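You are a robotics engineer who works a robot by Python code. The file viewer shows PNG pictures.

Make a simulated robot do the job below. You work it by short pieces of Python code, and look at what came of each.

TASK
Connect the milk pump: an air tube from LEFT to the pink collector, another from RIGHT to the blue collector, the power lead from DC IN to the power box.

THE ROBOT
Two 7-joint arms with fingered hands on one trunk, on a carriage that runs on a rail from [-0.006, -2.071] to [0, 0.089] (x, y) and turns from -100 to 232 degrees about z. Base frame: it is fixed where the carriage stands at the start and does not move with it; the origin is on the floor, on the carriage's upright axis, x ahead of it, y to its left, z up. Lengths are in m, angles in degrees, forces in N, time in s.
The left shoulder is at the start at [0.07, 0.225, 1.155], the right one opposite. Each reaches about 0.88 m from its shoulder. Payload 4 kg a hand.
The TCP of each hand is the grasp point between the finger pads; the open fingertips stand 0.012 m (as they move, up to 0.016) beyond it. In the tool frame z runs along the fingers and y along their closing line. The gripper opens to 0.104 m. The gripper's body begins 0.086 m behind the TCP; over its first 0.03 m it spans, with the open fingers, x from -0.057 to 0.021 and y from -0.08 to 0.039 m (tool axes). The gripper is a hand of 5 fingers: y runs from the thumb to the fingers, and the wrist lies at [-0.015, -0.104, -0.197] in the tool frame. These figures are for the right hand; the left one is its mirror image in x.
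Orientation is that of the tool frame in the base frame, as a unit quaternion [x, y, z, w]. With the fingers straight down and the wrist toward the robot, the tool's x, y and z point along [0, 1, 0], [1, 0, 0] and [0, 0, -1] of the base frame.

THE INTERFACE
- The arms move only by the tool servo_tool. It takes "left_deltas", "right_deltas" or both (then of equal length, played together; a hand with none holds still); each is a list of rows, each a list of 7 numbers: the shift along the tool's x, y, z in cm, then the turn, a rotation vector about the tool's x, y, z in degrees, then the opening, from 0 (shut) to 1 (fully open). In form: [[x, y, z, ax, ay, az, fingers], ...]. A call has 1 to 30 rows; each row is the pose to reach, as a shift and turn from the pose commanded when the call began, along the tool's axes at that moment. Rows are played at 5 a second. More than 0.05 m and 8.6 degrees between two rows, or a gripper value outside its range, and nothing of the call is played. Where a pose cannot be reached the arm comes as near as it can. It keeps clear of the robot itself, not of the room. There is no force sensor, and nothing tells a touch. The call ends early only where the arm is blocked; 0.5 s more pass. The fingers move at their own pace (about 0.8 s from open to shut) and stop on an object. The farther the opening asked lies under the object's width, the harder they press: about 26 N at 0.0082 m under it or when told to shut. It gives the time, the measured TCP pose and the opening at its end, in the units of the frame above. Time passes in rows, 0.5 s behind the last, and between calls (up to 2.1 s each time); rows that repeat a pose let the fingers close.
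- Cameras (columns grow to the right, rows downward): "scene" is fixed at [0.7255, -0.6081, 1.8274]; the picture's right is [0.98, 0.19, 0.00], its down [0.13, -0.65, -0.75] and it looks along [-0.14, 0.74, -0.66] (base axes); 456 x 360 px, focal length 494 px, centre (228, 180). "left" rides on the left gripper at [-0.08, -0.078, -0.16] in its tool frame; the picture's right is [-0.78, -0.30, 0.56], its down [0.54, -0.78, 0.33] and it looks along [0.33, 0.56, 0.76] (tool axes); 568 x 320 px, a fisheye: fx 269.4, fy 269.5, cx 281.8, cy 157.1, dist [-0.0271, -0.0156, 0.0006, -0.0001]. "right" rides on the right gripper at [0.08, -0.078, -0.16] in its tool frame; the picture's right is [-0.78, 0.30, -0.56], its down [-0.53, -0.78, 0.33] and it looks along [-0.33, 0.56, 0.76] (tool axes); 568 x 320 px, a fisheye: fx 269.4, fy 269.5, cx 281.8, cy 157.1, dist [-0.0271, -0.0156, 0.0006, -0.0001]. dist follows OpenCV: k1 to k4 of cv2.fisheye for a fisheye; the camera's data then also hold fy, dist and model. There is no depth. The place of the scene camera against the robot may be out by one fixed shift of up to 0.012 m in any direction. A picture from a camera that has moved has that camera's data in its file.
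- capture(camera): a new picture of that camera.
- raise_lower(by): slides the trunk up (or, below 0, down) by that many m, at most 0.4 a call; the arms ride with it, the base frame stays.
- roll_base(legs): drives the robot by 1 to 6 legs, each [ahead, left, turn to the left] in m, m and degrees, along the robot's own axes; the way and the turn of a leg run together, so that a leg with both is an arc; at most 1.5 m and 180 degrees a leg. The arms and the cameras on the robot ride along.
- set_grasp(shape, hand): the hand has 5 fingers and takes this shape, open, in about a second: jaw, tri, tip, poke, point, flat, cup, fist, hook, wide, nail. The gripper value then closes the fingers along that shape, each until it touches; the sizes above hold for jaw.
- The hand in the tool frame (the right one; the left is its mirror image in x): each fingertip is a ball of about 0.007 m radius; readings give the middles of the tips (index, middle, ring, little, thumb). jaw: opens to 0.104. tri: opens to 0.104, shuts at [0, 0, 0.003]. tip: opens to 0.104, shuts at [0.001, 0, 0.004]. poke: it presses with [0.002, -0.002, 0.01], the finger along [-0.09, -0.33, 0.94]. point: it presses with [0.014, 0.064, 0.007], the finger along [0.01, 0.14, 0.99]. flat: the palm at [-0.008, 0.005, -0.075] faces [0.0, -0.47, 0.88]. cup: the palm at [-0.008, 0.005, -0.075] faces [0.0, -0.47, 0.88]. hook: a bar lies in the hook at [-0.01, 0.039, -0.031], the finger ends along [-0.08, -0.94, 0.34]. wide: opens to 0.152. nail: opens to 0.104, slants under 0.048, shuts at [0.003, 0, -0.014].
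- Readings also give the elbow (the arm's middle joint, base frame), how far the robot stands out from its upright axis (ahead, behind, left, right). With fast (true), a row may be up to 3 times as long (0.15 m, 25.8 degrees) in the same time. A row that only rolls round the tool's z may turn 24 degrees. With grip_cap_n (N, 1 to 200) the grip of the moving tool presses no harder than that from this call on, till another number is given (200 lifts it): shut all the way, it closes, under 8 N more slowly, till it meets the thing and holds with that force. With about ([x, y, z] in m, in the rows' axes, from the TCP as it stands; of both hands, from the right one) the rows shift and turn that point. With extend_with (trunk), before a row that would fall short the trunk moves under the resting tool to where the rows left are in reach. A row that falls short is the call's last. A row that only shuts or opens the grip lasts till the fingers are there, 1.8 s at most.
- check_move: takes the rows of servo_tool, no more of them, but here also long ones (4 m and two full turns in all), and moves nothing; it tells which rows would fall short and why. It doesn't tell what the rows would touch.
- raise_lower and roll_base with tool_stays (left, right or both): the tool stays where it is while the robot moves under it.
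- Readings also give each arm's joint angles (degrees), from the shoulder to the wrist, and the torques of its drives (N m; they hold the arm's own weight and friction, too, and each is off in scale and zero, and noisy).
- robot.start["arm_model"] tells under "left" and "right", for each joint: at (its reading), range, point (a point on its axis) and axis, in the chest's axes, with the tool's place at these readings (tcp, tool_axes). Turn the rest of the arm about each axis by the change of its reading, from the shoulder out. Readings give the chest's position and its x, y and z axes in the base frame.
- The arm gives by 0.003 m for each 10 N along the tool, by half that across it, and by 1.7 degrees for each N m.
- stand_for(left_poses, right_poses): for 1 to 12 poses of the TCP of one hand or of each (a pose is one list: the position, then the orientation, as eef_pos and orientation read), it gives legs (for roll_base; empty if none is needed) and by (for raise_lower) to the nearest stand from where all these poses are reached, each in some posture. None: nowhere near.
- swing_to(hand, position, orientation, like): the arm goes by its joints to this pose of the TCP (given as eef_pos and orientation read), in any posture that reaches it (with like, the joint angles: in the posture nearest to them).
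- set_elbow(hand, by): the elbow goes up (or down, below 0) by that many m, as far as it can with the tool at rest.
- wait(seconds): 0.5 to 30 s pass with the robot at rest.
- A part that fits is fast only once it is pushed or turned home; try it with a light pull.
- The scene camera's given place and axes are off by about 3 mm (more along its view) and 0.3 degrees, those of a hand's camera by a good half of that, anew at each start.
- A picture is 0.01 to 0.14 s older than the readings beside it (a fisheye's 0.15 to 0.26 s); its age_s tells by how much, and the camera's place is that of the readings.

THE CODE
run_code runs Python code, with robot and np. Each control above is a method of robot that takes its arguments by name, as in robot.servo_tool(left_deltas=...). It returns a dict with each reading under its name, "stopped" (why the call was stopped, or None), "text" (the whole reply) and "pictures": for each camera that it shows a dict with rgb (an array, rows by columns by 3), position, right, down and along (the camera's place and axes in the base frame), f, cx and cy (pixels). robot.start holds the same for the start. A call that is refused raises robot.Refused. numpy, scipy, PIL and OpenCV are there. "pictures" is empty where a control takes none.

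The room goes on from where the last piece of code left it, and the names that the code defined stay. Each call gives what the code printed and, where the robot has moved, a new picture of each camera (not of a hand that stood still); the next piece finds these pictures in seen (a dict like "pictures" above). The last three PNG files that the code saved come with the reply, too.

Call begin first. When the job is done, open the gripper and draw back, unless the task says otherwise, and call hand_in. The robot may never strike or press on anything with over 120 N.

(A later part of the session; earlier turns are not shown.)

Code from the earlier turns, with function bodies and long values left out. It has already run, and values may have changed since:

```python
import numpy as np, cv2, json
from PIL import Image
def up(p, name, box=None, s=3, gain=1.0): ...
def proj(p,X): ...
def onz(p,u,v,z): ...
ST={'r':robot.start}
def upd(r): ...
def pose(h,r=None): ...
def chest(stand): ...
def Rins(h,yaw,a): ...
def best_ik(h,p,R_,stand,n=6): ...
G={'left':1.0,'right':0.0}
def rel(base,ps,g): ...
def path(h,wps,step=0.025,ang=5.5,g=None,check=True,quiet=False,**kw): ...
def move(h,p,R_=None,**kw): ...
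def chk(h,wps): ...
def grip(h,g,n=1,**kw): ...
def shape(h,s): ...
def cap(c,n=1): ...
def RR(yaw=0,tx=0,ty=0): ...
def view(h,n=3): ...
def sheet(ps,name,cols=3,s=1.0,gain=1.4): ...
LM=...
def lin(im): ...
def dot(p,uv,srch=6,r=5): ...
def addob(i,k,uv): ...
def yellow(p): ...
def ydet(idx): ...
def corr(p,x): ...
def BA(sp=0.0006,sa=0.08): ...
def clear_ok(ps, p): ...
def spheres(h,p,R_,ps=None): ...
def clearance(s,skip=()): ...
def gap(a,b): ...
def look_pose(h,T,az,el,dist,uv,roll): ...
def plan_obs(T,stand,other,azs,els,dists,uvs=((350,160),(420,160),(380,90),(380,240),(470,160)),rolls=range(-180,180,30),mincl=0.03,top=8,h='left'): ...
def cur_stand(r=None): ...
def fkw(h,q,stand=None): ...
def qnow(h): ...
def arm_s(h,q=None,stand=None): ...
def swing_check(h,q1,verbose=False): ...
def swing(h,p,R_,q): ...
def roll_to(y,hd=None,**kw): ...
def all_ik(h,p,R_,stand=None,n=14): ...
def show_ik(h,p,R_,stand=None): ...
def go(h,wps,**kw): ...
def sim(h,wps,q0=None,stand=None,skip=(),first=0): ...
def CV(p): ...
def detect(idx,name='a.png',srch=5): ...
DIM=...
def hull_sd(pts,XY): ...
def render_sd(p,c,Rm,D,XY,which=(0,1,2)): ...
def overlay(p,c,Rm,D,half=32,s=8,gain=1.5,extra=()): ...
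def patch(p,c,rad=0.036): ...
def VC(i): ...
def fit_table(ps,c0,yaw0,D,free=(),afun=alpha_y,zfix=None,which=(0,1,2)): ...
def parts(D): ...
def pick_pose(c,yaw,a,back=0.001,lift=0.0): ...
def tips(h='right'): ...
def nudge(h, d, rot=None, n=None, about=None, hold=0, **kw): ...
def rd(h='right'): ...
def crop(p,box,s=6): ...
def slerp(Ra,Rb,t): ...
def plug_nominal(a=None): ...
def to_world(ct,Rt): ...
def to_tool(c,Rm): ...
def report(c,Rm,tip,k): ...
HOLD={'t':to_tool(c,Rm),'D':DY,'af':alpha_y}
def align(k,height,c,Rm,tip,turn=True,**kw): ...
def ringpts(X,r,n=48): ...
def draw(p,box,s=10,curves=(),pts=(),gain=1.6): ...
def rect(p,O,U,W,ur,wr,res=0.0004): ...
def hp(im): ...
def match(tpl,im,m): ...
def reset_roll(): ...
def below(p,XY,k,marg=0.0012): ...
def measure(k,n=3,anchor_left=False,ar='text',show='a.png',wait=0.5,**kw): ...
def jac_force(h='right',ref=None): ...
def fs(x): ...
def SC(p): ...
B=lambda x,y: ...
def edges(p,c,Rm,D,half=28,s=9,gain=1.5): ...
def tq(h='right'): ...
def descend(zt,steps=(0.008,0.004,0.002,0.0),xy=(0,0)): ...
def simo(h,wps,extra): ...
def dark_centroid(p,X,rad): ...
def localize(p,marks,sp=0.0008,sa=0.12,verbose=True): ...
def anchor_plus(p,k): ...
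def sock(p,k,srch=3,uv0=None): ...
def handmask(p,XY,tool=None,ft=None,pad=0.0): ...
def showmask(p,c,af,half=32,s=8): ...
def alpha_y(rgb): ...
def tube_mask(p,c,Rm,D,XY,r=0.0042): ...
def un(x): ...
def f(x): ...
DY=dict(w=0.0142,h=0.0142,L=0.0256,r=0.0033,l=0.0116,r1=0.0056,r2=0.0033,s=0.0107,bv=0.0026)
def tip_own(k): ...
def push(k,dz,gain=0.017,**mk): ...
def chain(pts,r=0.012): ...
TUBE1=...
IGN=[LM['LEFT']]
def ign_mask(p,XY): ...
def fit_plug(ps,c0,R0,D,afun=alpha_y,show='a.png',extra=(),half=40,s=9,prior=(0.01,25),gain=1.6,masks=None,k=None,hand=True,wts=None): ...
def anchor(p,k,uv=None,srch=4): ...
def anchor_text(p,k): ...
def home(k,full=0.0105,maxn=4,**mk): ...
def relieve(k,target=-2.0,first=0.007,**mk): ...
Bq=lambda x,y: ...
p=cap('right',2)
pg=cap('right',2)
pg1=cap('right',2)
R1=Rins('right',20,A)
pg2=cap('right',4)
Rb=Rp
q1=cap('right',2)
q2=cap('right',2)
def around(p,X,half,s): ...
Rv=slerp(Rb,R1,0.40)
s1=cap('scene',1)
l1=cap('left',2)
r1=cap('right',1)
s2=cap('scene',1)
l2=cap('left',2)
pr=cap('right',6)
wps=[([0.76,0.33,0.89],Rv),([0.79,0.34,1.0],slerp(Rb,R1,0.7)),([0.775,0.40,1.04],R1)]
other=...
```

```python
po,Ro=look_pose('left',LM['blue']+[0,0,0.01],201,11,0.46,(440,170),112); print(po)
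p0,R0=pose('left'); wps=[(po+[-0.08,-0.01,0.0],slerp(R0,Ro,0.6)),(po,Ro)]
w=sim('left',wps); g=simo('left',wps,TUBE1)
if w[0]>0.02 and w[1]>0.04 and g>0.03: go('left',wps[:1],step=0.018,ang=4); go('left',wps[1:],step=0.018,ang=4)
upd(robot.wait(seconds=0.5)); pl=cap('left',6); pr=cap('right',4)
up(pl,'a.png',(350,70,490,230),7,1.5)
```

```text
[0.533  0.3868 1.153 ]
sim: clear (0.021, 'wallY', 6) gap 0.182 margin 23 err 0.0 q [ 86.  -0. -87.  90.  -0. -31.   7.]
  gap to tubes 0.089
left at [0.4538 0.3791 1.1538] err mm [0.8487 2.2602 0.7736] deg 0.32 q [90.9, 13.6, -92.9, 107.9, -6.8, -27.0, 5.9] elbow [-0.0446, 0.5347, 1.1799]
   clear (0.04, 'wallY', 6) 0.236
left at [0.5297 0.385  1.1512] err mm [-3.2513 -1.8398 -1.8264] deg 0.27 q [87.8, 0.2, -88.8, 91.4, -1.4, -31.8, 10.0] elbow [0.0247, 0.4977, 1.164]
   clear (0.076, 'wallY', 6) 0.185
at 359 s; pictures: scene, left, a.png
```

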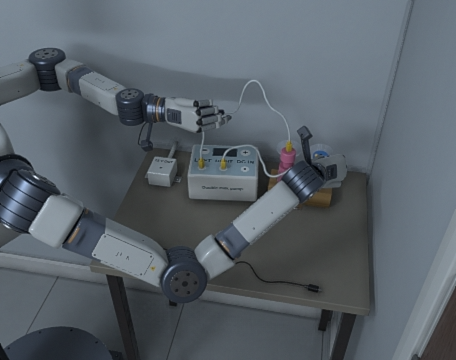

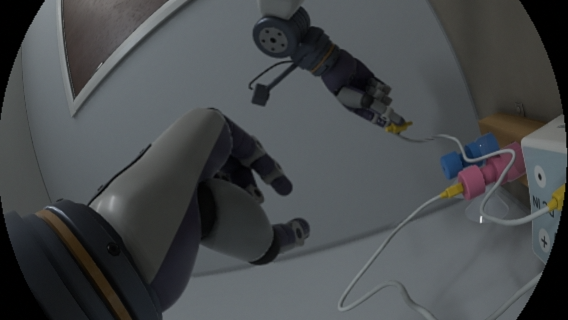

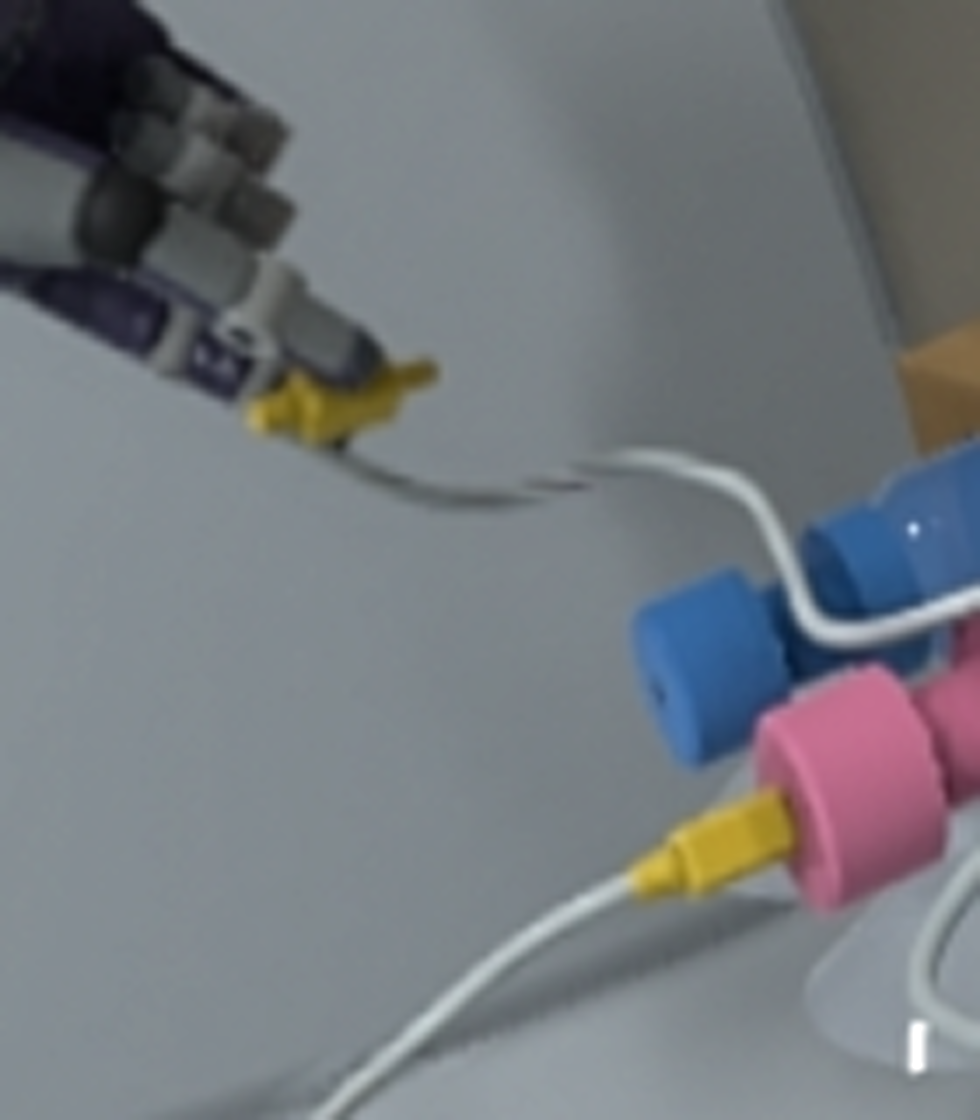

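```python
_tm=tube_mask
def tube_mask(p,c,Rm,D,XY,r=0.0042): return _tm(p,c,Rm,D,XY,r) if HOLD.get('tube',True) else np.zeros(len(XY),bool)
HOLD['tube']=False; IGN[:]=[LM['LEFT'],LM['RIGHT'],LM['pink']]
AL=anchor(pl,'blue',srch=2); AR=anchor(pr,'blue')
for a0 in (-58,-50):
    c,Rm,tip=fit_plug([AL,AR],*to_world(*plug_nominal(a0)),DY,half=24,s=14); report(c,Rm,tip,'blue'); print(HOLD['cost'])
HOLD['t']=to_tool(c,Rm); print(ST['r']['right_fingertips'])
```

```text
anchor left blue [443.75 168.82] shift mm [ 0.91 -1.57  1.37]
  anchor right blue [232.95 193.  ] shift mm [0.02 0.07 0.07]
tip - socket mm [ -1.11 -92.2   29.08] lean x,y deg [17.9 10.1] | in tool [-1.  -2.7  5.1] [-0.759  0.359  0.543]
20.87820028131389
tip - socket mm [ -1.11 -92.19  29.08] lean x,y deg [17.9 10.1] | in tool [-1.  -2.7  5.1] [-0.759  0.359  0.543]
20.920686355385328
[[0.0017, 0.0079, 0.0038], [-0.0096, -0.0024, -0.0594], [-0.0248, -0.0048, -0.065], [-0.0373, -0.0046, -0.0701], [-0.0077, -0.011, 0.0021]]
at 359 s; pictures: a.png
```

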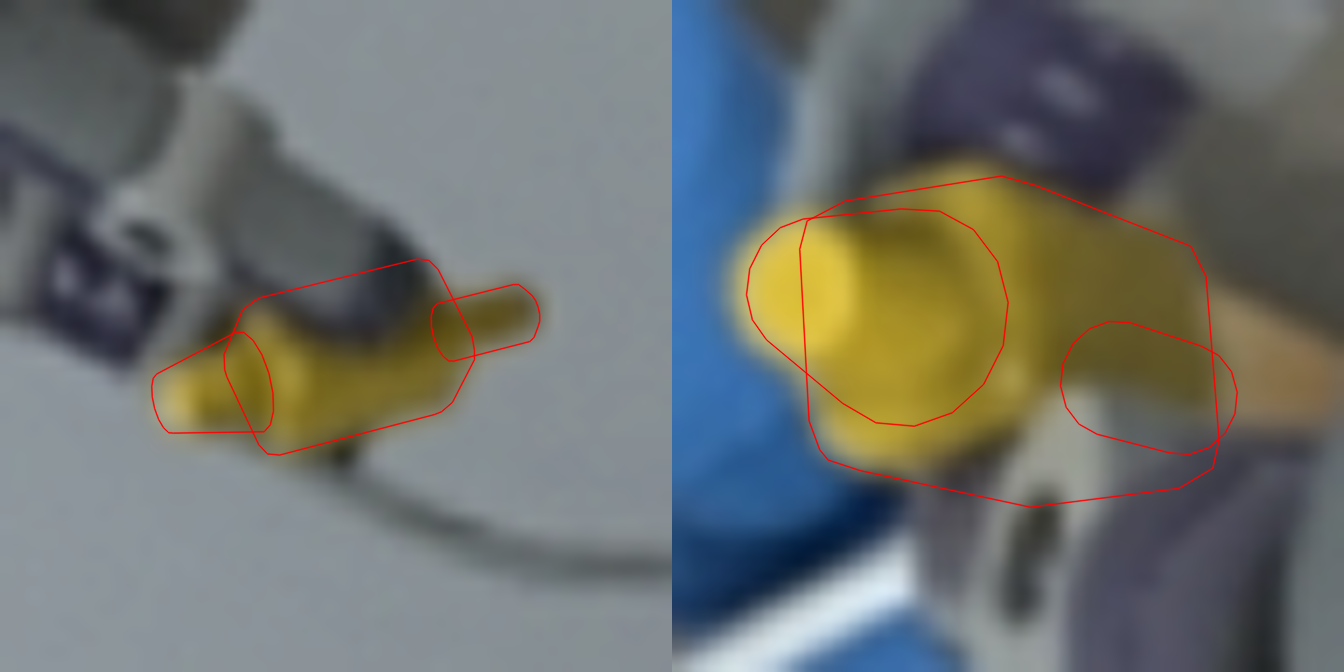

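```python
wps=[([0.79,0.34,1.0],slerp(Rb,R1,0.6)),([0.81,0.30,0.91],slerp(Rb,R1,0.1)),([0.815,0.29,0.85],Rb)]
w=sim('right',wps); go('right',wps,step=0.015,ang=4); rd()
pr=cap('right',3); ps_=SC(cap('scene',4)); p0,R0=pose('right')
sheet([around(pr,p0,50,7),around(ps_,p0,50,7)],'a.png',2,gain=1.7)
```

```text
sim: clear (0.015, 'table', 0) gap 0.121 margin 47 err 0.0 q [ 35.  56. -31.  77.  26. -58.   4.]
right at [0.8137 0.2938 0.8532] err mm [-1.3  3.8  3.2] deg 0.19 q [32.9, 52.9, -24.8, 77.2, 24.0, -59.9, 1.4] elbow [0.5263, -0.032, 1.0112]
   clear (0.018, 'table', 0) 0.16
right [0.8137, 0.2938, 0.8532] w 0.0 tips [0.0031, -0.0052, 0.0009] [-0.0066, 0.0019, 0.0004] tq [11.54, 10.01, 6.0, 3.93, -0.58, 0.69, 0.33]
at 369 s; pictures: scene, right, a.png
```

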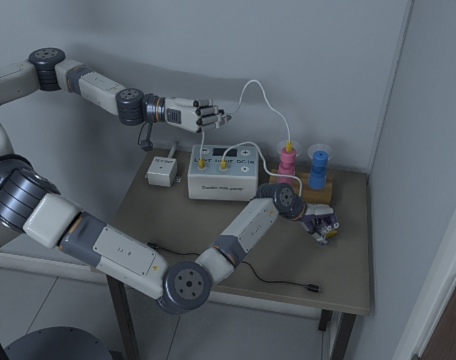

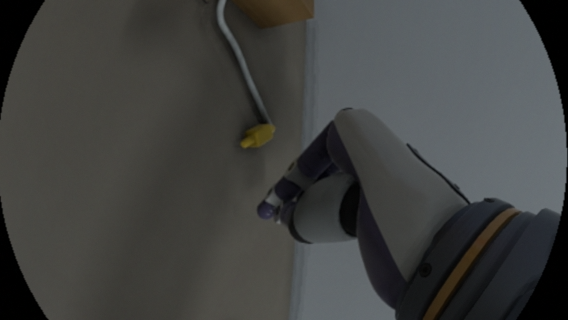

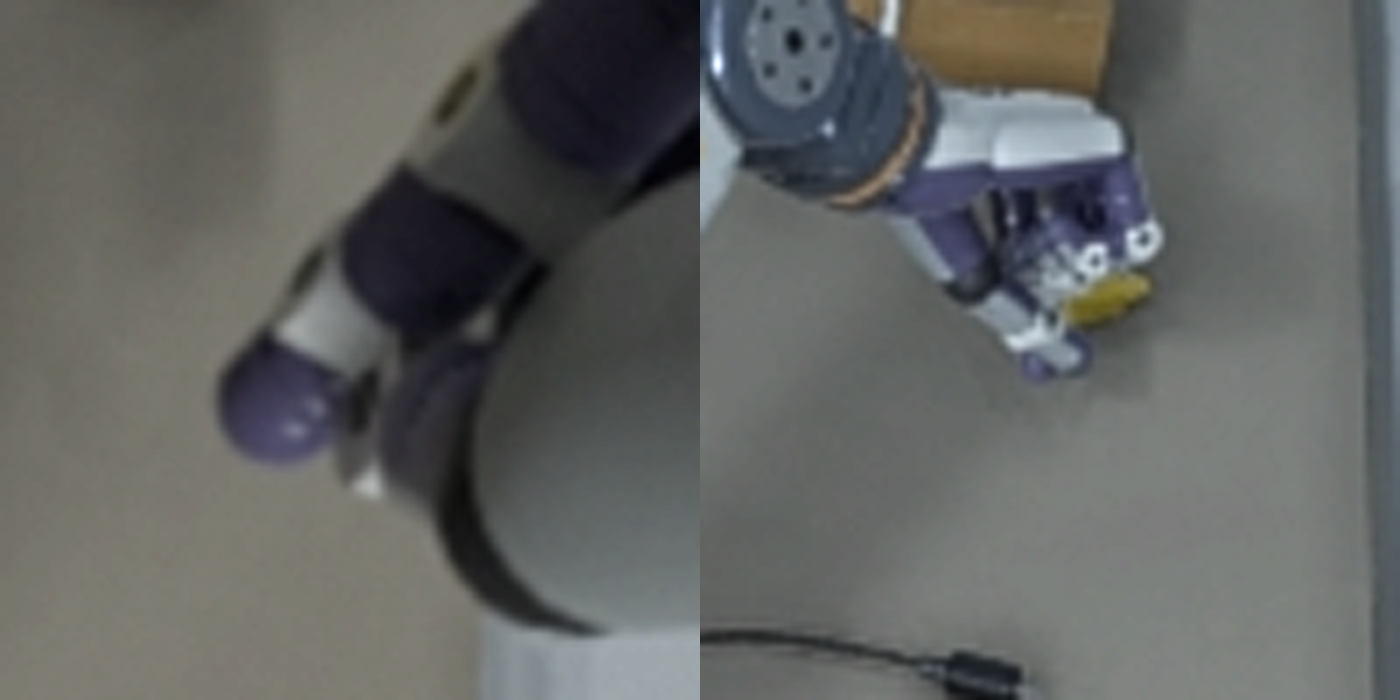

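```python
grip('right',0.30)
go('right',[([0.82,0.32,0.92],Rb)],step=0.015); upd(robot.wait(seconds=0.5)); p1=CV(cap('right',4))
go('right',[([0.74,0.24,1.02],RR(40))],step=0.02); upd(robot.wait(seconds=0.5)); p2=CV(cap('right',4)); psA=SC(cap('scene',5))
X0=np.array([0.82,0.34,0.828])
sheet([around(p1,X0,50,7),around(p2,X0,50,7),around(psA,X0,50,7)],'a.png',3,gain=1.6); up(psA,'b.png',(130,60,390,310),4,1.5)
```

```text
right at [0.8187 0.3189 0.9185] err mm [-1.3 -1.1 -1.5] deg 0.19 q [43.0, 51.9, -26.9, 76.1, 26.1, -67.0, -2.5] elbow [0.5396, -0.0064, 1.0292]
   clear (0.082, 'table', 0) 0.124
right at [0.7442 0.2398 1.0218] err mm [ 4.2 -0.2  1.8] deg 0.33 q [30.6, 64.6, -1.6, 94.5, 52.3, -87.0, 21.7] elbow [0.5438, -0.084, 1.0614]
   clear (0.132, 'wallX', 1) 0.102
at 376 s; pictures: scene, right, b.png
```

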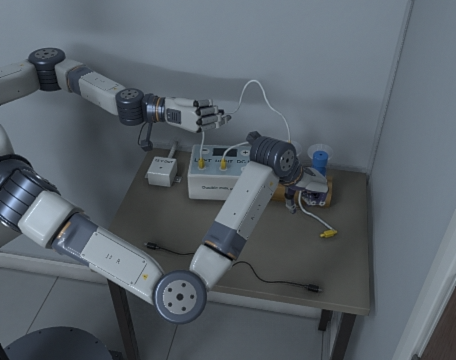

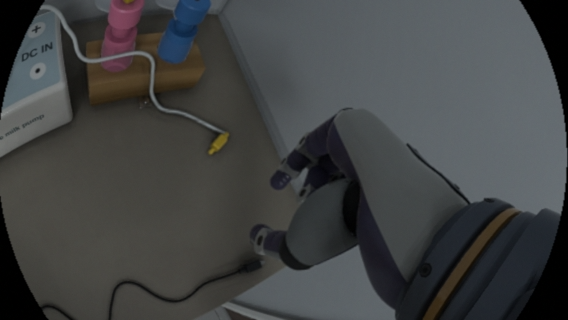

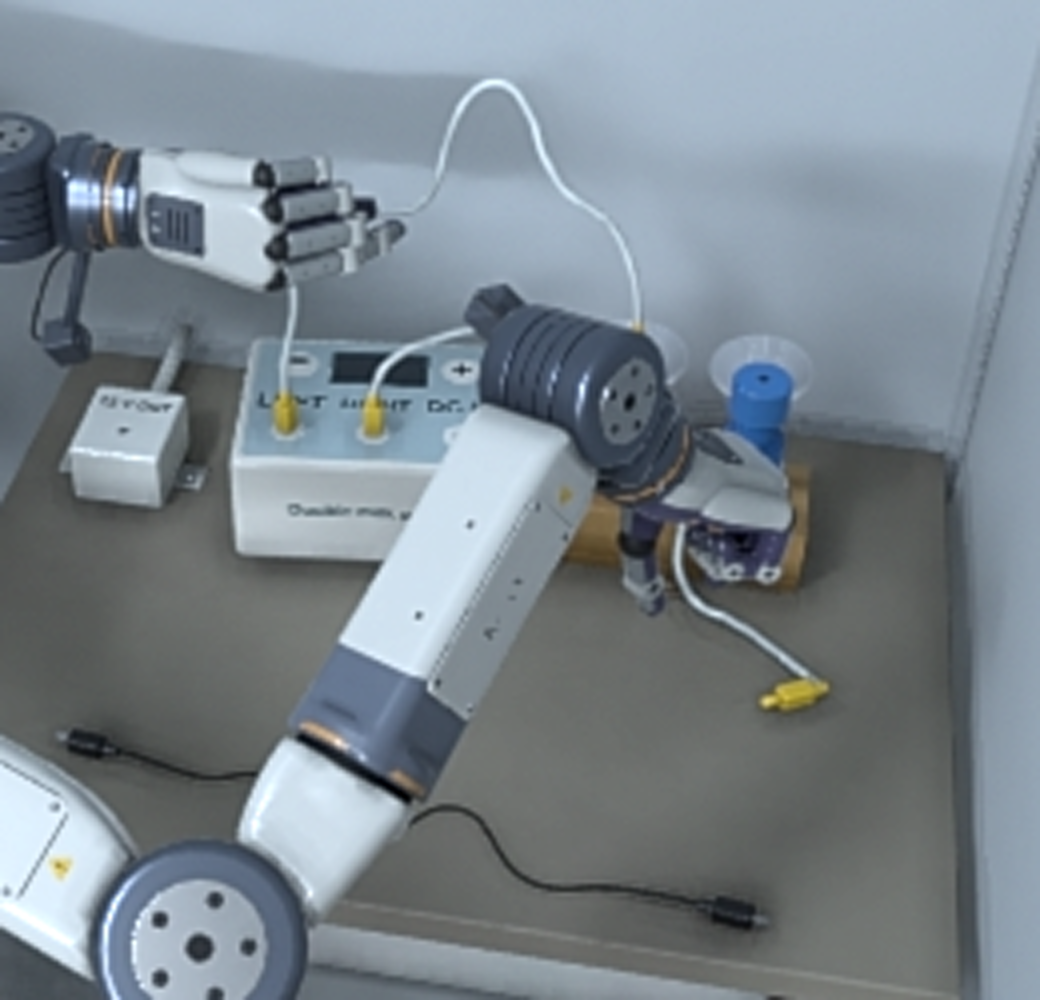

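```python
a_=onz(psA,*Bq(795,696),0.828); b_=onz(psA,*Bq(764,705),0.828); c_=onz(psA,*Bq(826,688),0.828); yaw=np.degrees(np.arctan2(*(b_-c_)[1::-1])); print(a_,yaw)
cA,RA,_,yA=fit_table([p1,p2],a_,yaw,DY,zfix=0.828); print(cA,yA)
J=cA-RA[:,0]*0.0235; print('joint',J,'nose',cA+RA[:,0]*0.0244)
for uv in [(200,120),(180,112),(162,108)]: print('tube',onz(p2,*uv,0.826))
sheet([overlay(p1,cA,RA,DY,40,8),overlay(p2,cA,RA,DY,40,8)],'a.png',2,gain=1)
```

```text
[0.8296 0.3487 0.828 ] -149.6085117764602
[0.8273 0.3493 0.828 ] -152.18318691050183
joint [0.8481 0.3602 0.828 ] nose [0.8057 0.3379 0.828 ]
tube [0.8135 0.3918 0.826 ]
tube [0.7856 0.412  0.826 ]
tube [0.759  0.4248 0.826 ]
at 376 s; pictures: a.png
```

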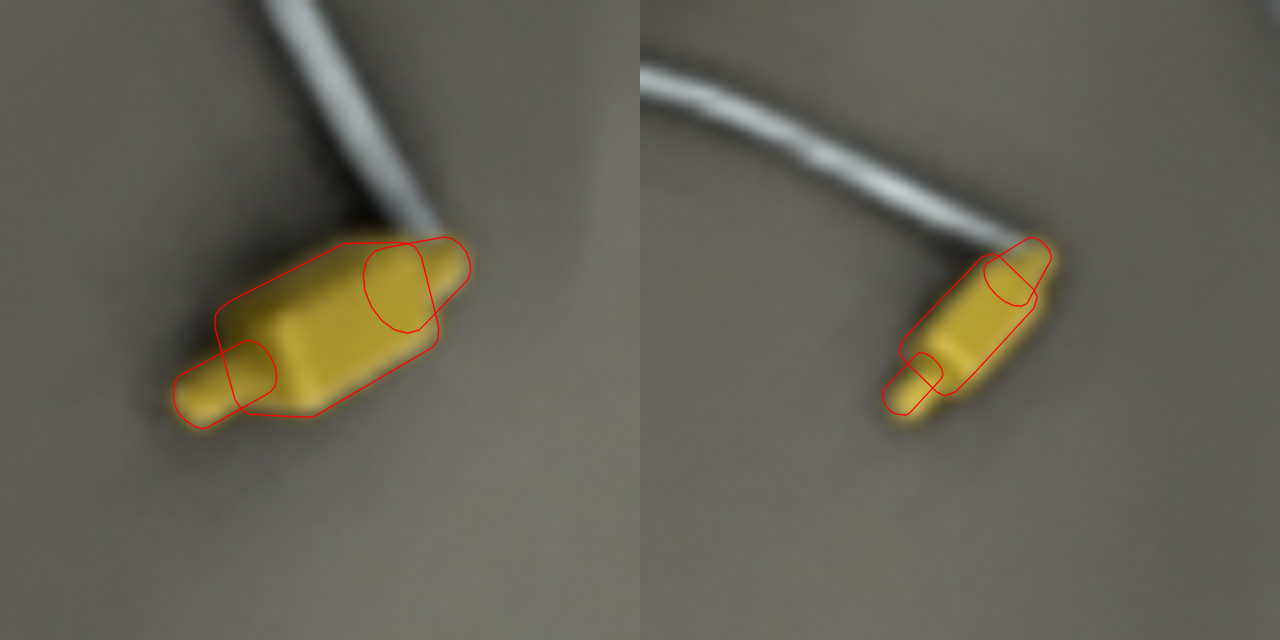

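```python
r=shape('right','poke'); print(r['right_fingertips'],r['right_width'])
Rk=RR(30,10); ft=np.array(r['right_fingertips'][0]); offk=Rk@ft; print(offk)
Cr=cA+0.008*RA[:,0]
def arcp(deg,rad=0.0286): return np.array([Cr[0]+rad*np.cos(np.radians(deg)),Cr[1]+rad*np.sin(np.radians(deg)),0.8297])-offk
sim('right',[(arcp(-20)+[0,0,0.05],Rk)]+[(arcp(a),Rk) for a in (-20,20,60,110)],first=1)
go('right',[(arcp(-20)+[0,0,0.05],Rk)],step=0.02); go('right',[(arcp(-20)+[0,0,0.012],Rk)],step=0.01)
upd(robot.wait(seconds=0.5)); pr=CV(cap('right',3)); print(tips())
sheet([overlay(pr,cA,RA,DY,60,7,extra=tips()[[0]])],'a.png',1,gain=1)
```

```text
[[0.0028, -0.0053, 0.0013], [-0.0092, -0.003, -0.0447], [-0.0259, -0.0066, -0.0505], [-0.0379, -0.0095, -0.056], [0.015, 0.0036, -0.0361]] 0.0
[-0.0061 -0.0003 -0.0004]
sim: clear (0.016, 'wallX', 0) gap 0.098 margin 8 err 0.0067 q [ 62.  36. -32.  31.  38. -63.  15.]
right at [0.8516 0.336  0.8764] err mm [-1.5953 -0.0615 -3.6599] deg 0.66 q [67.2, 37.9, -22.8, 26.2, 32.7, -67.1, 6.1] elbow [0.5351, 0.1115, 1.0863]
   clear (0.016, 'wallX', 1) 0.139
right at [0.8541 0.3361 0.8431] err mm [0.9047 0.0385 1.0401] deg 0.59 q [65.1, 36.8, -22.0, 23.3, 32.9, -62.0, 5.3] elbow [0.5279, 0.1131, 1.0745]
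   clear (0.011, 'table', 0) 0.142
[[0.853  0.3381 0.8402]
 [0.8627 0.3314 0.8906]
 [0.8682 0.3154 0.8986]
 [0.8743 0.3051 0.9053]
 [0.8547 0.3424 0.8846]]
at 382 s; pictures: scene, right, a.png
```

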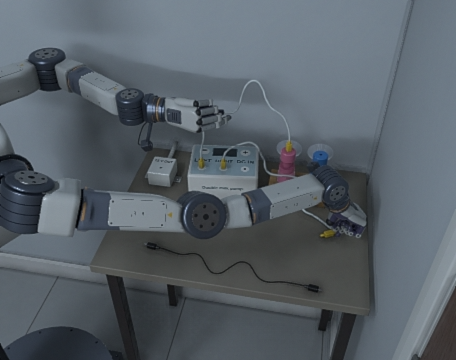

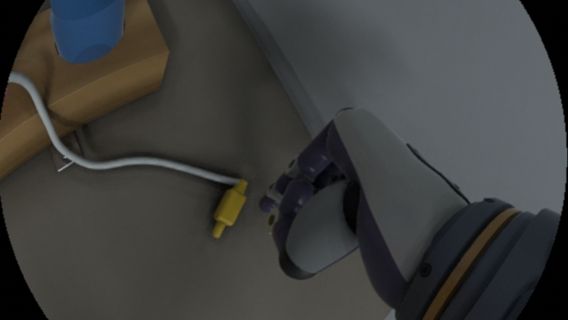

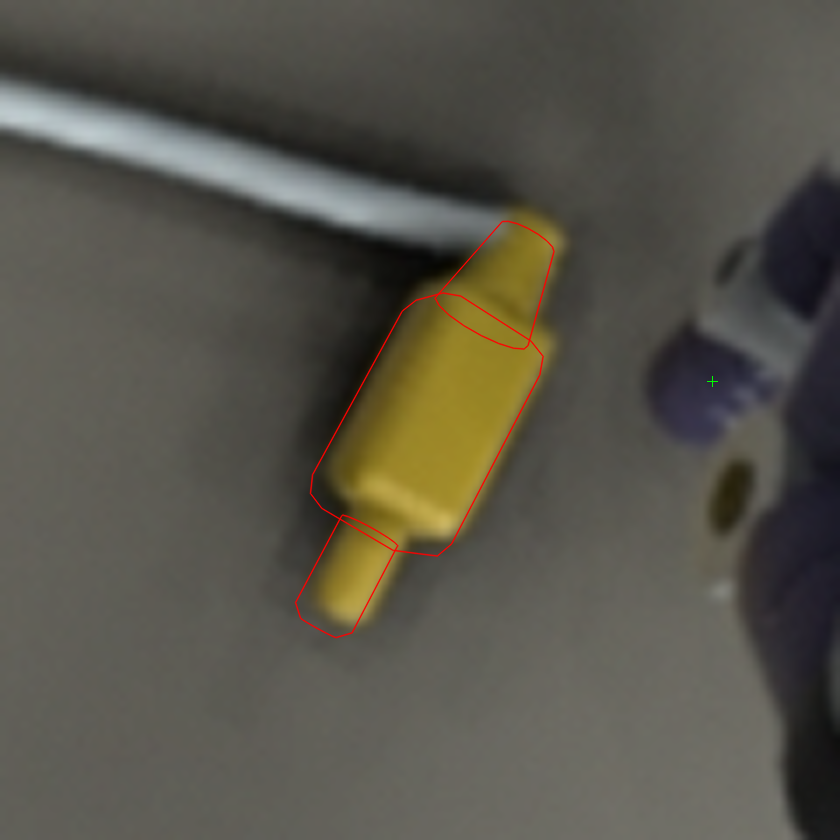

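```python
import inspect
print(Cr,cA,DY,DIM)
ps=cap('scene',1); pr=cap('right',1); pl=cap('left',1)
Image.fromarray(cv2.resize(ps['rgb'],None,fx=2.5,fy=2.5,interpolation=cv2.INTER_CUBIC)).save('s.png')
sheet([pr,pl],'h.png',1,2.0,1.3)
```

```text
[0.8202 0.3455 0.828 ] [0.8273 0.3493 0.828 ] {'w': 0.0142, 'h': 0.0142, 'L': 0.0256, 'r': 0.0033, 'l': 0.0116, 'r1': 0.0056, 'r2': 0.0033, 's': 0.0107, 'bv': 0.0026} {'y': {'w': 0.014, 'h': 0.012, 'L': 0.0245, 'r': 0.0032, 'l': 0.012, 'r1': 0.0052, 'r2': 0.0036, 's': 0.01, 'bv': 0.002}, 'k': {'w': 0.012, 'h': 0.012, 'L': 0.024, 'r': 0.0028, 'l': 0.01, 'r1': 0.004, 'r2': 0.0028, 's': 0.011}}
at 382 s; pictures: s.png, h.png
```

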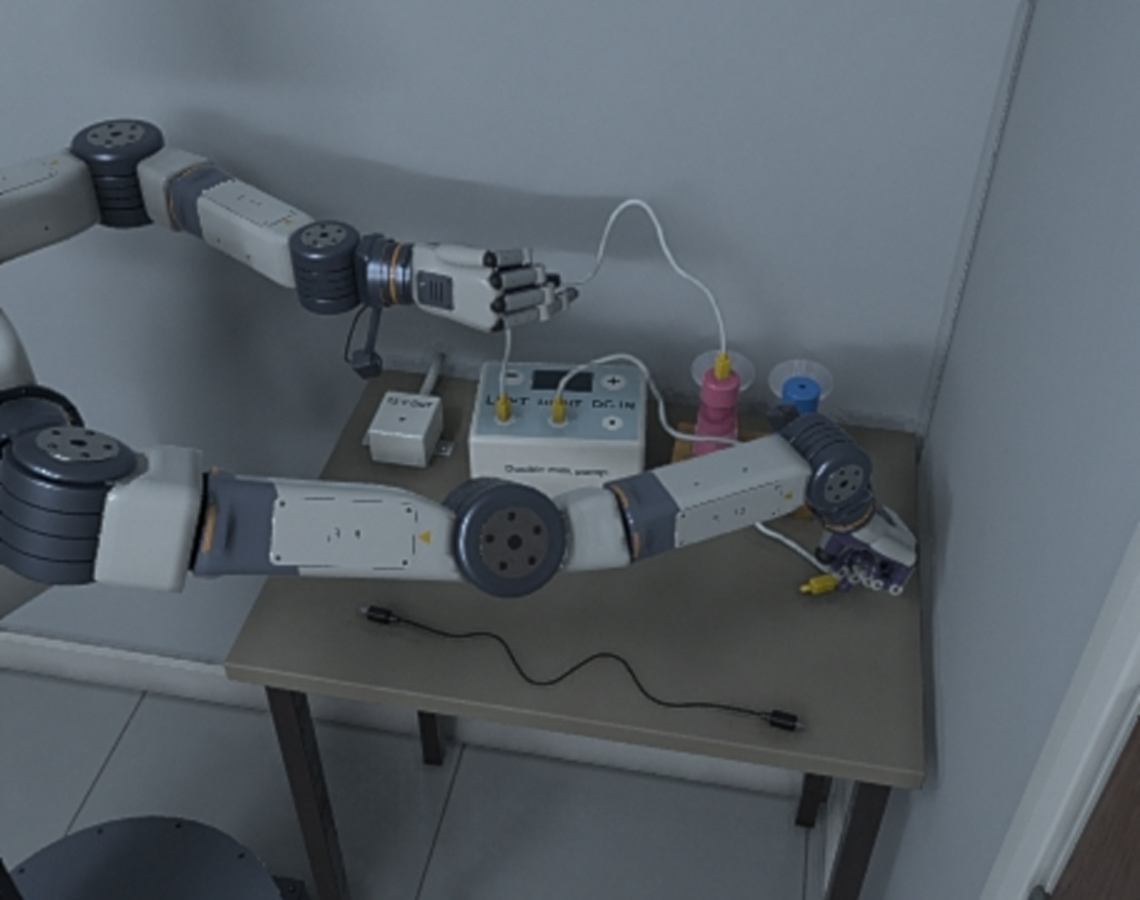

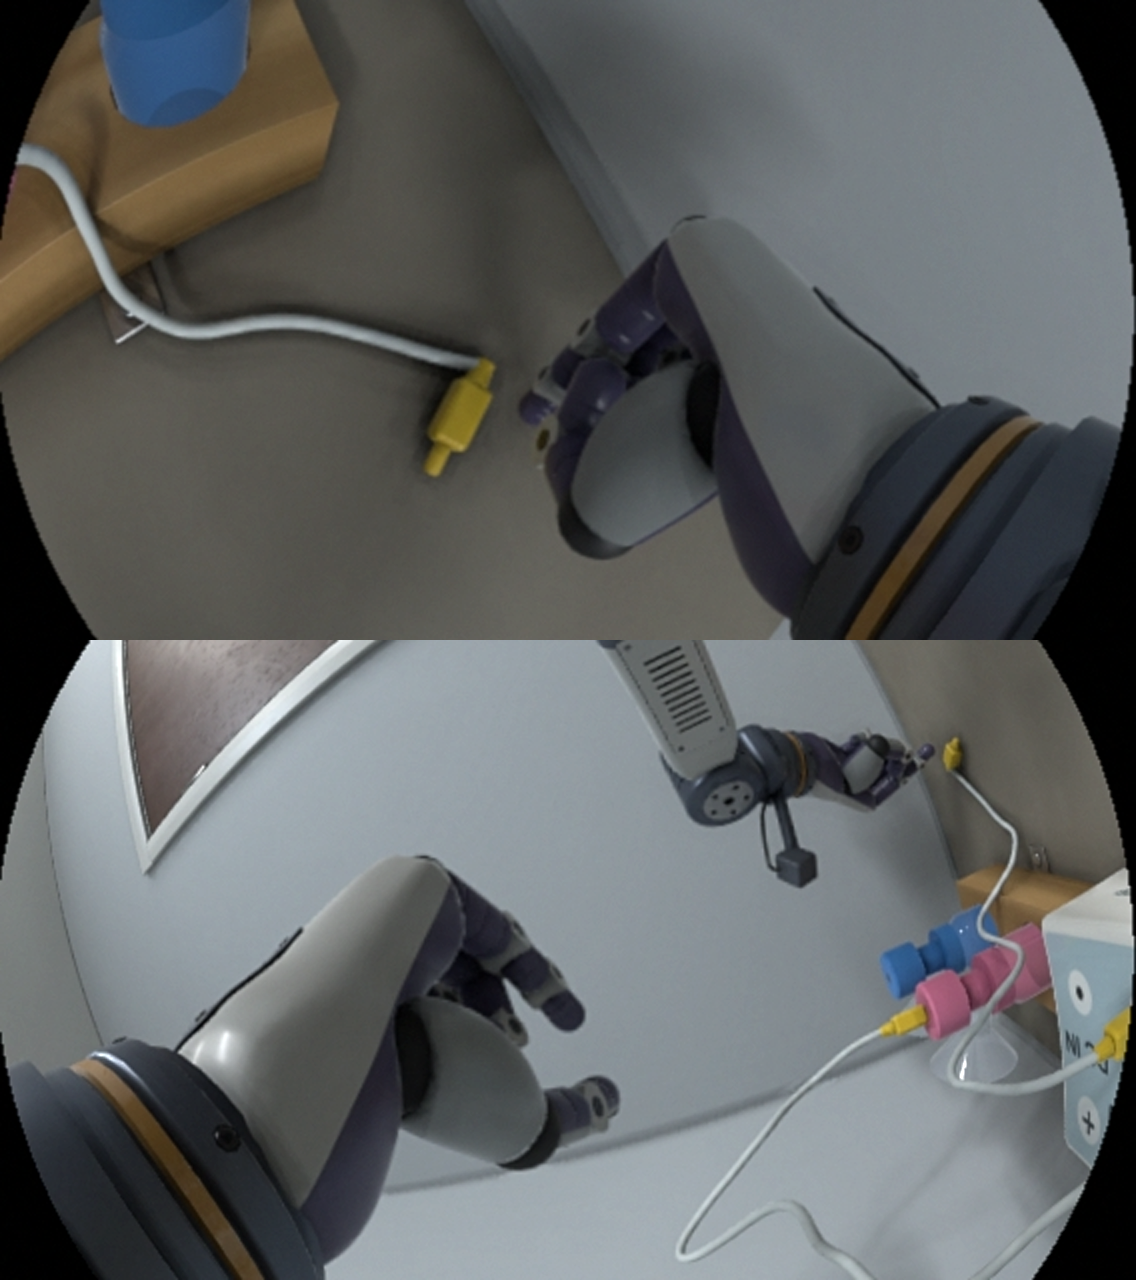

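```python
print(pose('right')[0],tips()[0],offk,arcp(-20))
ref=tq()
z0=tips()[0][2]
nudge('right',[0,0,-0.006]); print(tips()[0],jac_force(ref=ref))
ref=tq()
for i in range(3):
    nudge('right',[0,0,-0.0018]); F=jac_force(ref=ref); print(tips()[0],F)
    if F[2]>2.5: break
pr=cap('right',1); pl=cap('left',1)
sheet([around(CV(pr),cA,50,6),around(CV(pl),cA,50,6)],'a.png',2)
```

```text
[0.8541 0.336  0.8431] [0.853  0.3381 0.8402] [-0.0061 -0.0003 -0.0004] [0.8532 0.3361 0.8301]
[0.8523 0.3381 0.8352] [ 0.2 -0.7 -0.8]
[0.8514 0.3386 0.8342] [-0.2 -0.3  0.1]
[0.8506 0.3392 0.8321] [ 0.2  0.6 -0.5]
[0.8523 0.3392 0.8297] [0.4 0.2 0.1]
at 385 s; pictures: scene, right, a.png
```

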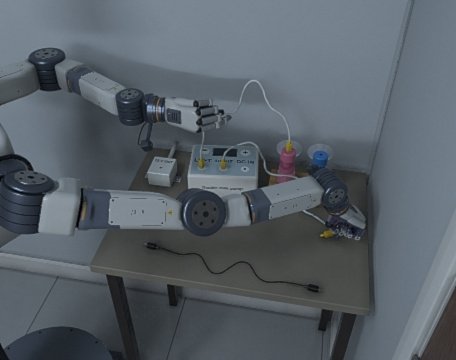

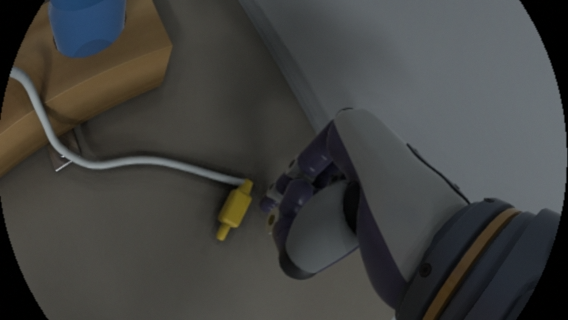

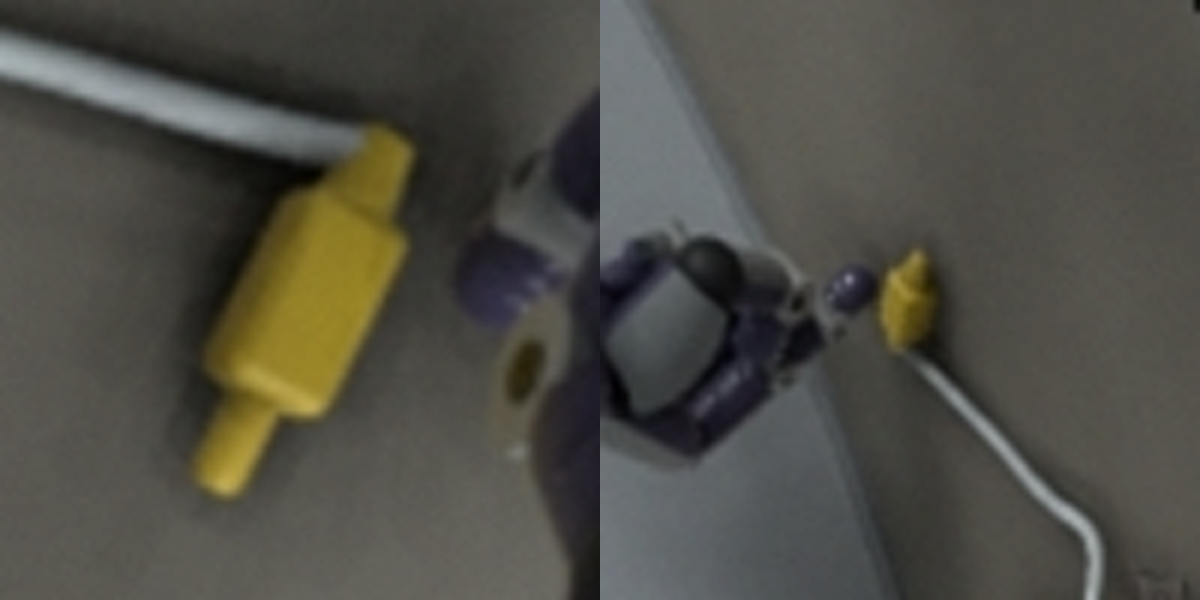

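```python
def arcmove(d0,d1,step=8):
    n=int(np.ceil(abs(d1-d0)/step)); p0,R0=pose('right')
    ps=[(p0+arcp(d)-arcp(d0),R0) for d in np.linspace(d0,d1,n+1)[1:]]
    return upd(robot.servo_tool(right_deltas=rel((p0,R0),ps,G['right'])))
ref=tq()
arcmove(-20,45); print(tips()[0],jac_force(ref=ref))
upd(robot.wait(seconds=0.5))
pr=cap('right',1); pl=cap('left',1)
sheet([around(CV(pr),cA,70,4.5),around(CV(pl),cA,70,4.5)],'a.png',2)
```

```text
[0.8515 0.3487 0.8314] [-0.4 -0.2  1. ]
at 386 s; pictures: scene, right, a.png
```

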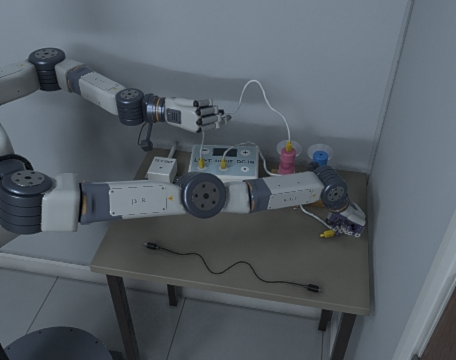

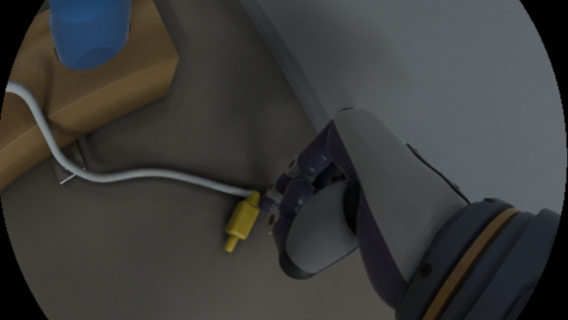

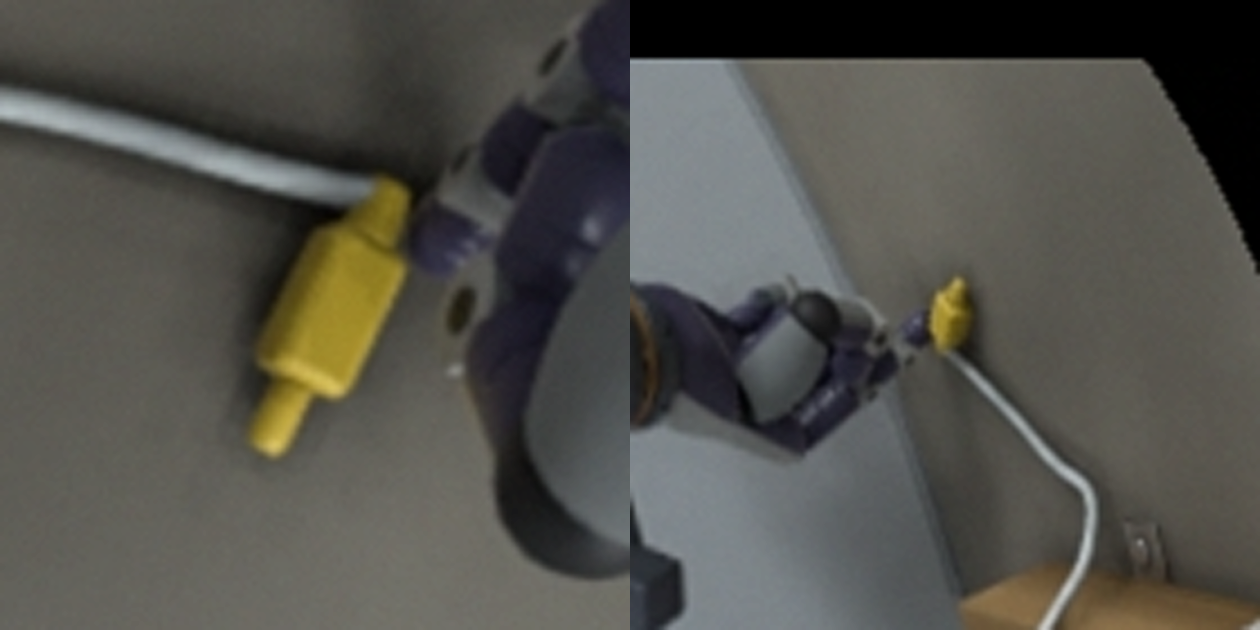

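```python
print(ST['r']['text'][:1500])
print(qnow('right'),cur_stand())
p0,R0=pose('right')
ps=[(p0+arcp(d)-arcp(0),R0) for d in np.linspace(0,110,12)[1:]]
print(robot.check_move(right_deltas=rel((p0,R0),ps,G['right']))['text'][:1500])
```

```text
clock: 386.0
left_eef_pos: [0.5304, 0.3848, 1.1517]
left_orientation: [0.684, 0.295, 0.648, -0.16]
left_width: 0.0208
left_shape: tip
left_fingertips: [[0.0003, 0.0172, 0.0038], [0.0089, -0.0039, -0.0467], [0.0251, -0.0072, -0.0549], [0.036, -0.0084, -0.0618], [0.0003, -0.0176, 0.0032]]
left_joint angles: [87.8, 0.2, -88.8, 91.4, -1.5, -31.7, 10.0]
left_joint torques: [16.77, 0.21, 9.77, 0.34, -0.43, -0.12, 0.03]
left_elbow: [0.0247, 0.4977, 1.164]
right_eef_pos: [0.8526, 0.3463, 0.834]
right_orientation: [0.499, 0.863, -0.071, -0.044]
right_width: 0.0
right_shape: poke
right_fingertips: [[0.0024, 0.0006, 0.0029], [-0.008, -0.003, -0.0477], [-0.0245, -0.0075, -0.0552], [-0.0365, -0.0085, -0.0619], [0.0055, -0.0034, -0.0415]]
right_joint angles: [72.4, 32.9, -26.5, 8.6, 34.9, -54.9, 1.5]
right_joint torques: [17.08, 3.59, 0.21, 5.78, -0.09, 0.58, 0.22]
right_elbow: [0.5224, 0.1431, 1.106]
trunk travel left (down, up): [-0.672, 0.268]
robot x, y, heading: [0.0012, 0.0447, 60.1]
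stands out: [0.746, 2.087, 0.281, 1.263]
chest position: [0.0022, 0.0393, 1.1762]
chest axes: [[0.4977, 0.8673, 0.0], [-0.8673, 0.4977, 0.0], [0.0, 0.0, 1.0]]
[ 72.4  32.9 -26.5   8.6  34.9 -54.9   1.5] (0.0393, np.float64(60.15064618101942), 1.1762)
right hand would fall short: row 2, 3, 4 (row 2: the arm is stretched; short by 0.006 m and 0.0 degrees; another posture of the arm reaches the last pose; with extend_with the robot looks for a place from which the rows are in reach)
right fingertips at the last pose, as now bent (base frame): [[0.812, 0.376, 0.83], [0.822, 0.369, 0.88], [0.828, 0.353, 0.889], [0.833, 0.342, 0.895], [0.814, 0.38, 0.874]]
at 386 s; pictures: scene
```

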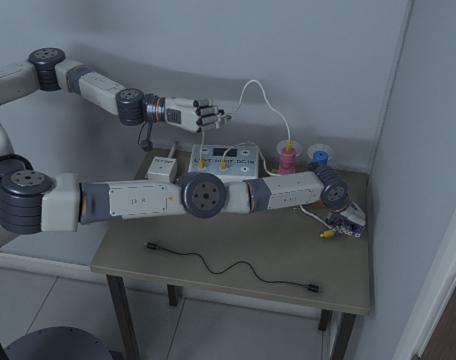

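```python
c,Rc=chest(cur_stand()); sh=c+Rc@np.array([0.07,-0.225,0]); print(sh)
ball=np.array([0.0024,0.0006,0.0029])
for yaw,tx in [(30,10),(30,4),(30,16),(30,20),(36,10),(36,16),(24,16)]:
    R_=RR(yaw,tx); ds=[]
    for d in (0,20,40,60,110):
        b=arcp(d)+offk; p=b-R_@ball; w=p+R_@np.array([-0.015,-0.104,-0.197]); ds.append(np.linalg.norm(w-sh))
    print(yaw,tx,np.round(ds,3),clearance(spheres('right',arcp(0)+offk-R_@ball,R_)))
p0,R0=pose('right'); print(np.linalg.norm(p0+R0@np.array([-0.015,-0.104,-0.197])-sh))
```

```text
[ 0.23   -0.012   1.1762]
30 10 [0.66  0.663 0.663 0.66  0.641] (-0.001, 'table', 0)
30 4 [0.64  0.643 0.643 0.64  0.621] (-0.0, 'table', 0)
30 16 [0.681 0.684 0.684 0.681 0.662] (-0.001, 'table', 0)
30 20 [0.696 0.699 0.699 0.696 0.677] (-0.001, 'table', 0)
36 10 [0.662 0.665 0.665 0.662 0.643] (-0.001, 'table', 0)
36 16 [0.683 0.686 0.686 0.683 0.664] (-0.001, 'table', 0)
24 16 [0.679 0.683 0.683 0.68  0.661] (-0.001, 'table', 0)
0.6617832393316575
at 386 s; pictures: none, as the robot has not moved
```

```python
p0,R0=pose('right'); b=tips()[0]
nudge('right',[0,0,0.002],rot=R0[:,0]*-6,about=b,n=4); print(tips()[0],qnow('right'))
ref=tq()
nudge('right',[-0.002,0,-0.0025]); print(tips()[0],jac_force(ref=ref))
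arcmove(2,55); print(tips()[0],jac_force(ref=ref),arcp(55)+offk)
upd(robot.wait(seconds=0.5))
pr=cap('right',1); pl=cap('left',1)
sheet([around(CV(pr),cA,70,4.5),around(CV(pl),cA,70,4.5)],'a.png',2)
```

```text
[0.8522 0.3495 0.8337] [ 57.5  39.4 -25.   35.4  34.7 -58.5  12.6]
[0.8504 0.3498 0.8318] [ 0.5  0.2 -0.1]
[0.8361 0.3712 0.83  ] [ 1.2  0.4 -1.2] [0.8366 0.369  0.8297]
at 390 s; pictures: scene, right, a.png
```

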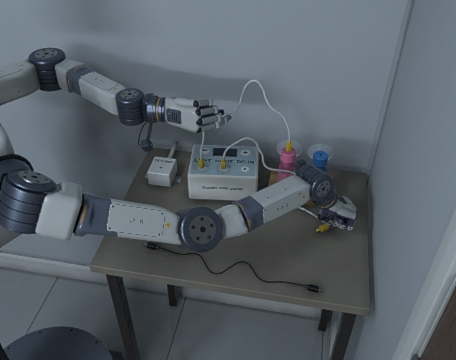

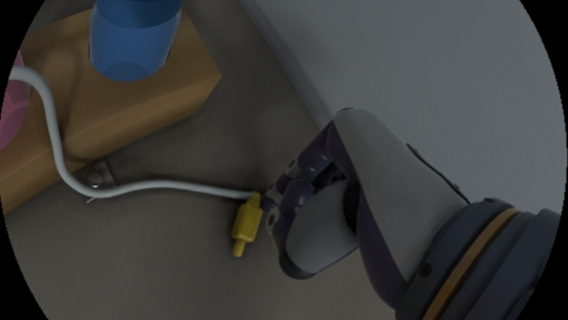

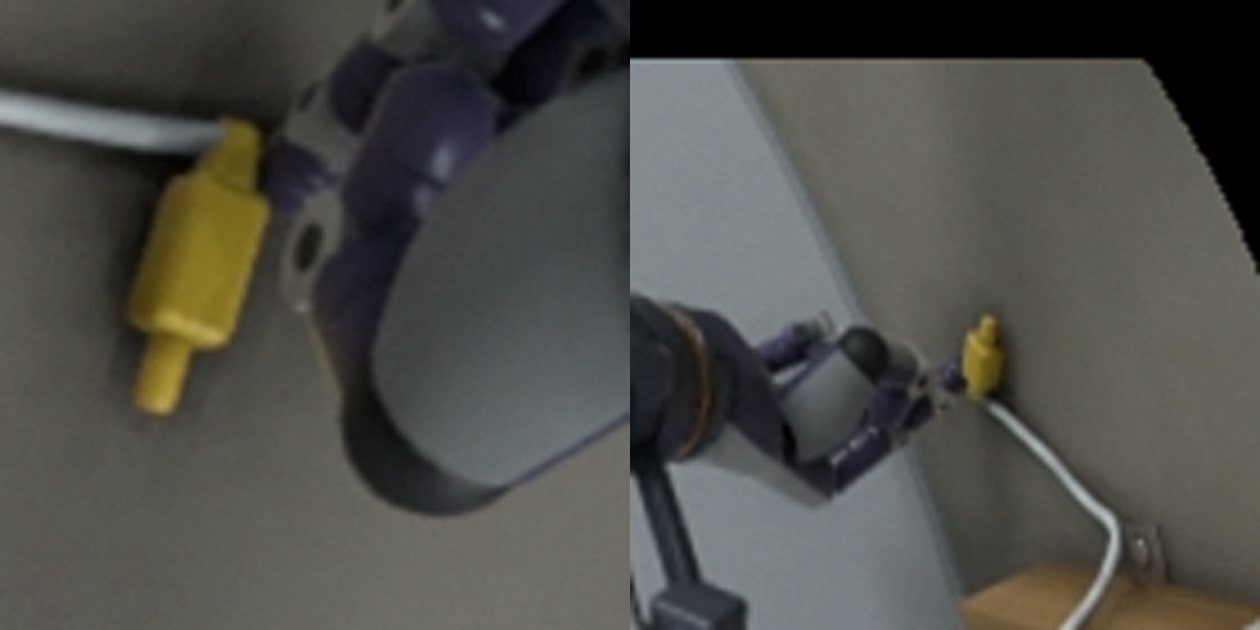

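```python
q=CV(pr)
c0=onz(q,247,222,0.8283); print(c0)
cA,RA,_,yw=fit_table([q],c0,220,DY,zfix=0.8283); print(cA,yw)
for uv in [(250,195),(225,192),(200,188),(170,184),(140,185),(110,192),(90,192),(70,180)]:
    print(uv,onz(q,*uv,0.825).round(4))
print(tips()[0], proj(q,tips()[0]))
sheet([overlay(q,cA,RA,DY,half=50,s=8,extra=[tips()[0]])],'a.png',1,gain=1)
```

```text
[0.8151 0.3688 0.8283]
[0.8147 0.3686 0.8283] 214.1887176198816
(250, 195) [0.8301 0.3829 0.825 ]
(225, 192) [0.8143 0.3944 0.825 ]
(200, 188) [0.7998 0.4057 0.825 ]
(170, 184) [0.7828 0.4179 0.825 ]
(140, 185) [0.7644 0.4268 0.825 ]
(110, 192) [0.7441 0.4323 0.825 ]
(90, 192) [0.7317 0.4386 0.825 ]
(70, 180) [0.7221 0.4517 0.825 ]
[0.8362 0.371  0.8299] [267.5615 203.6318]
at 390 s; pictures: a.png
```

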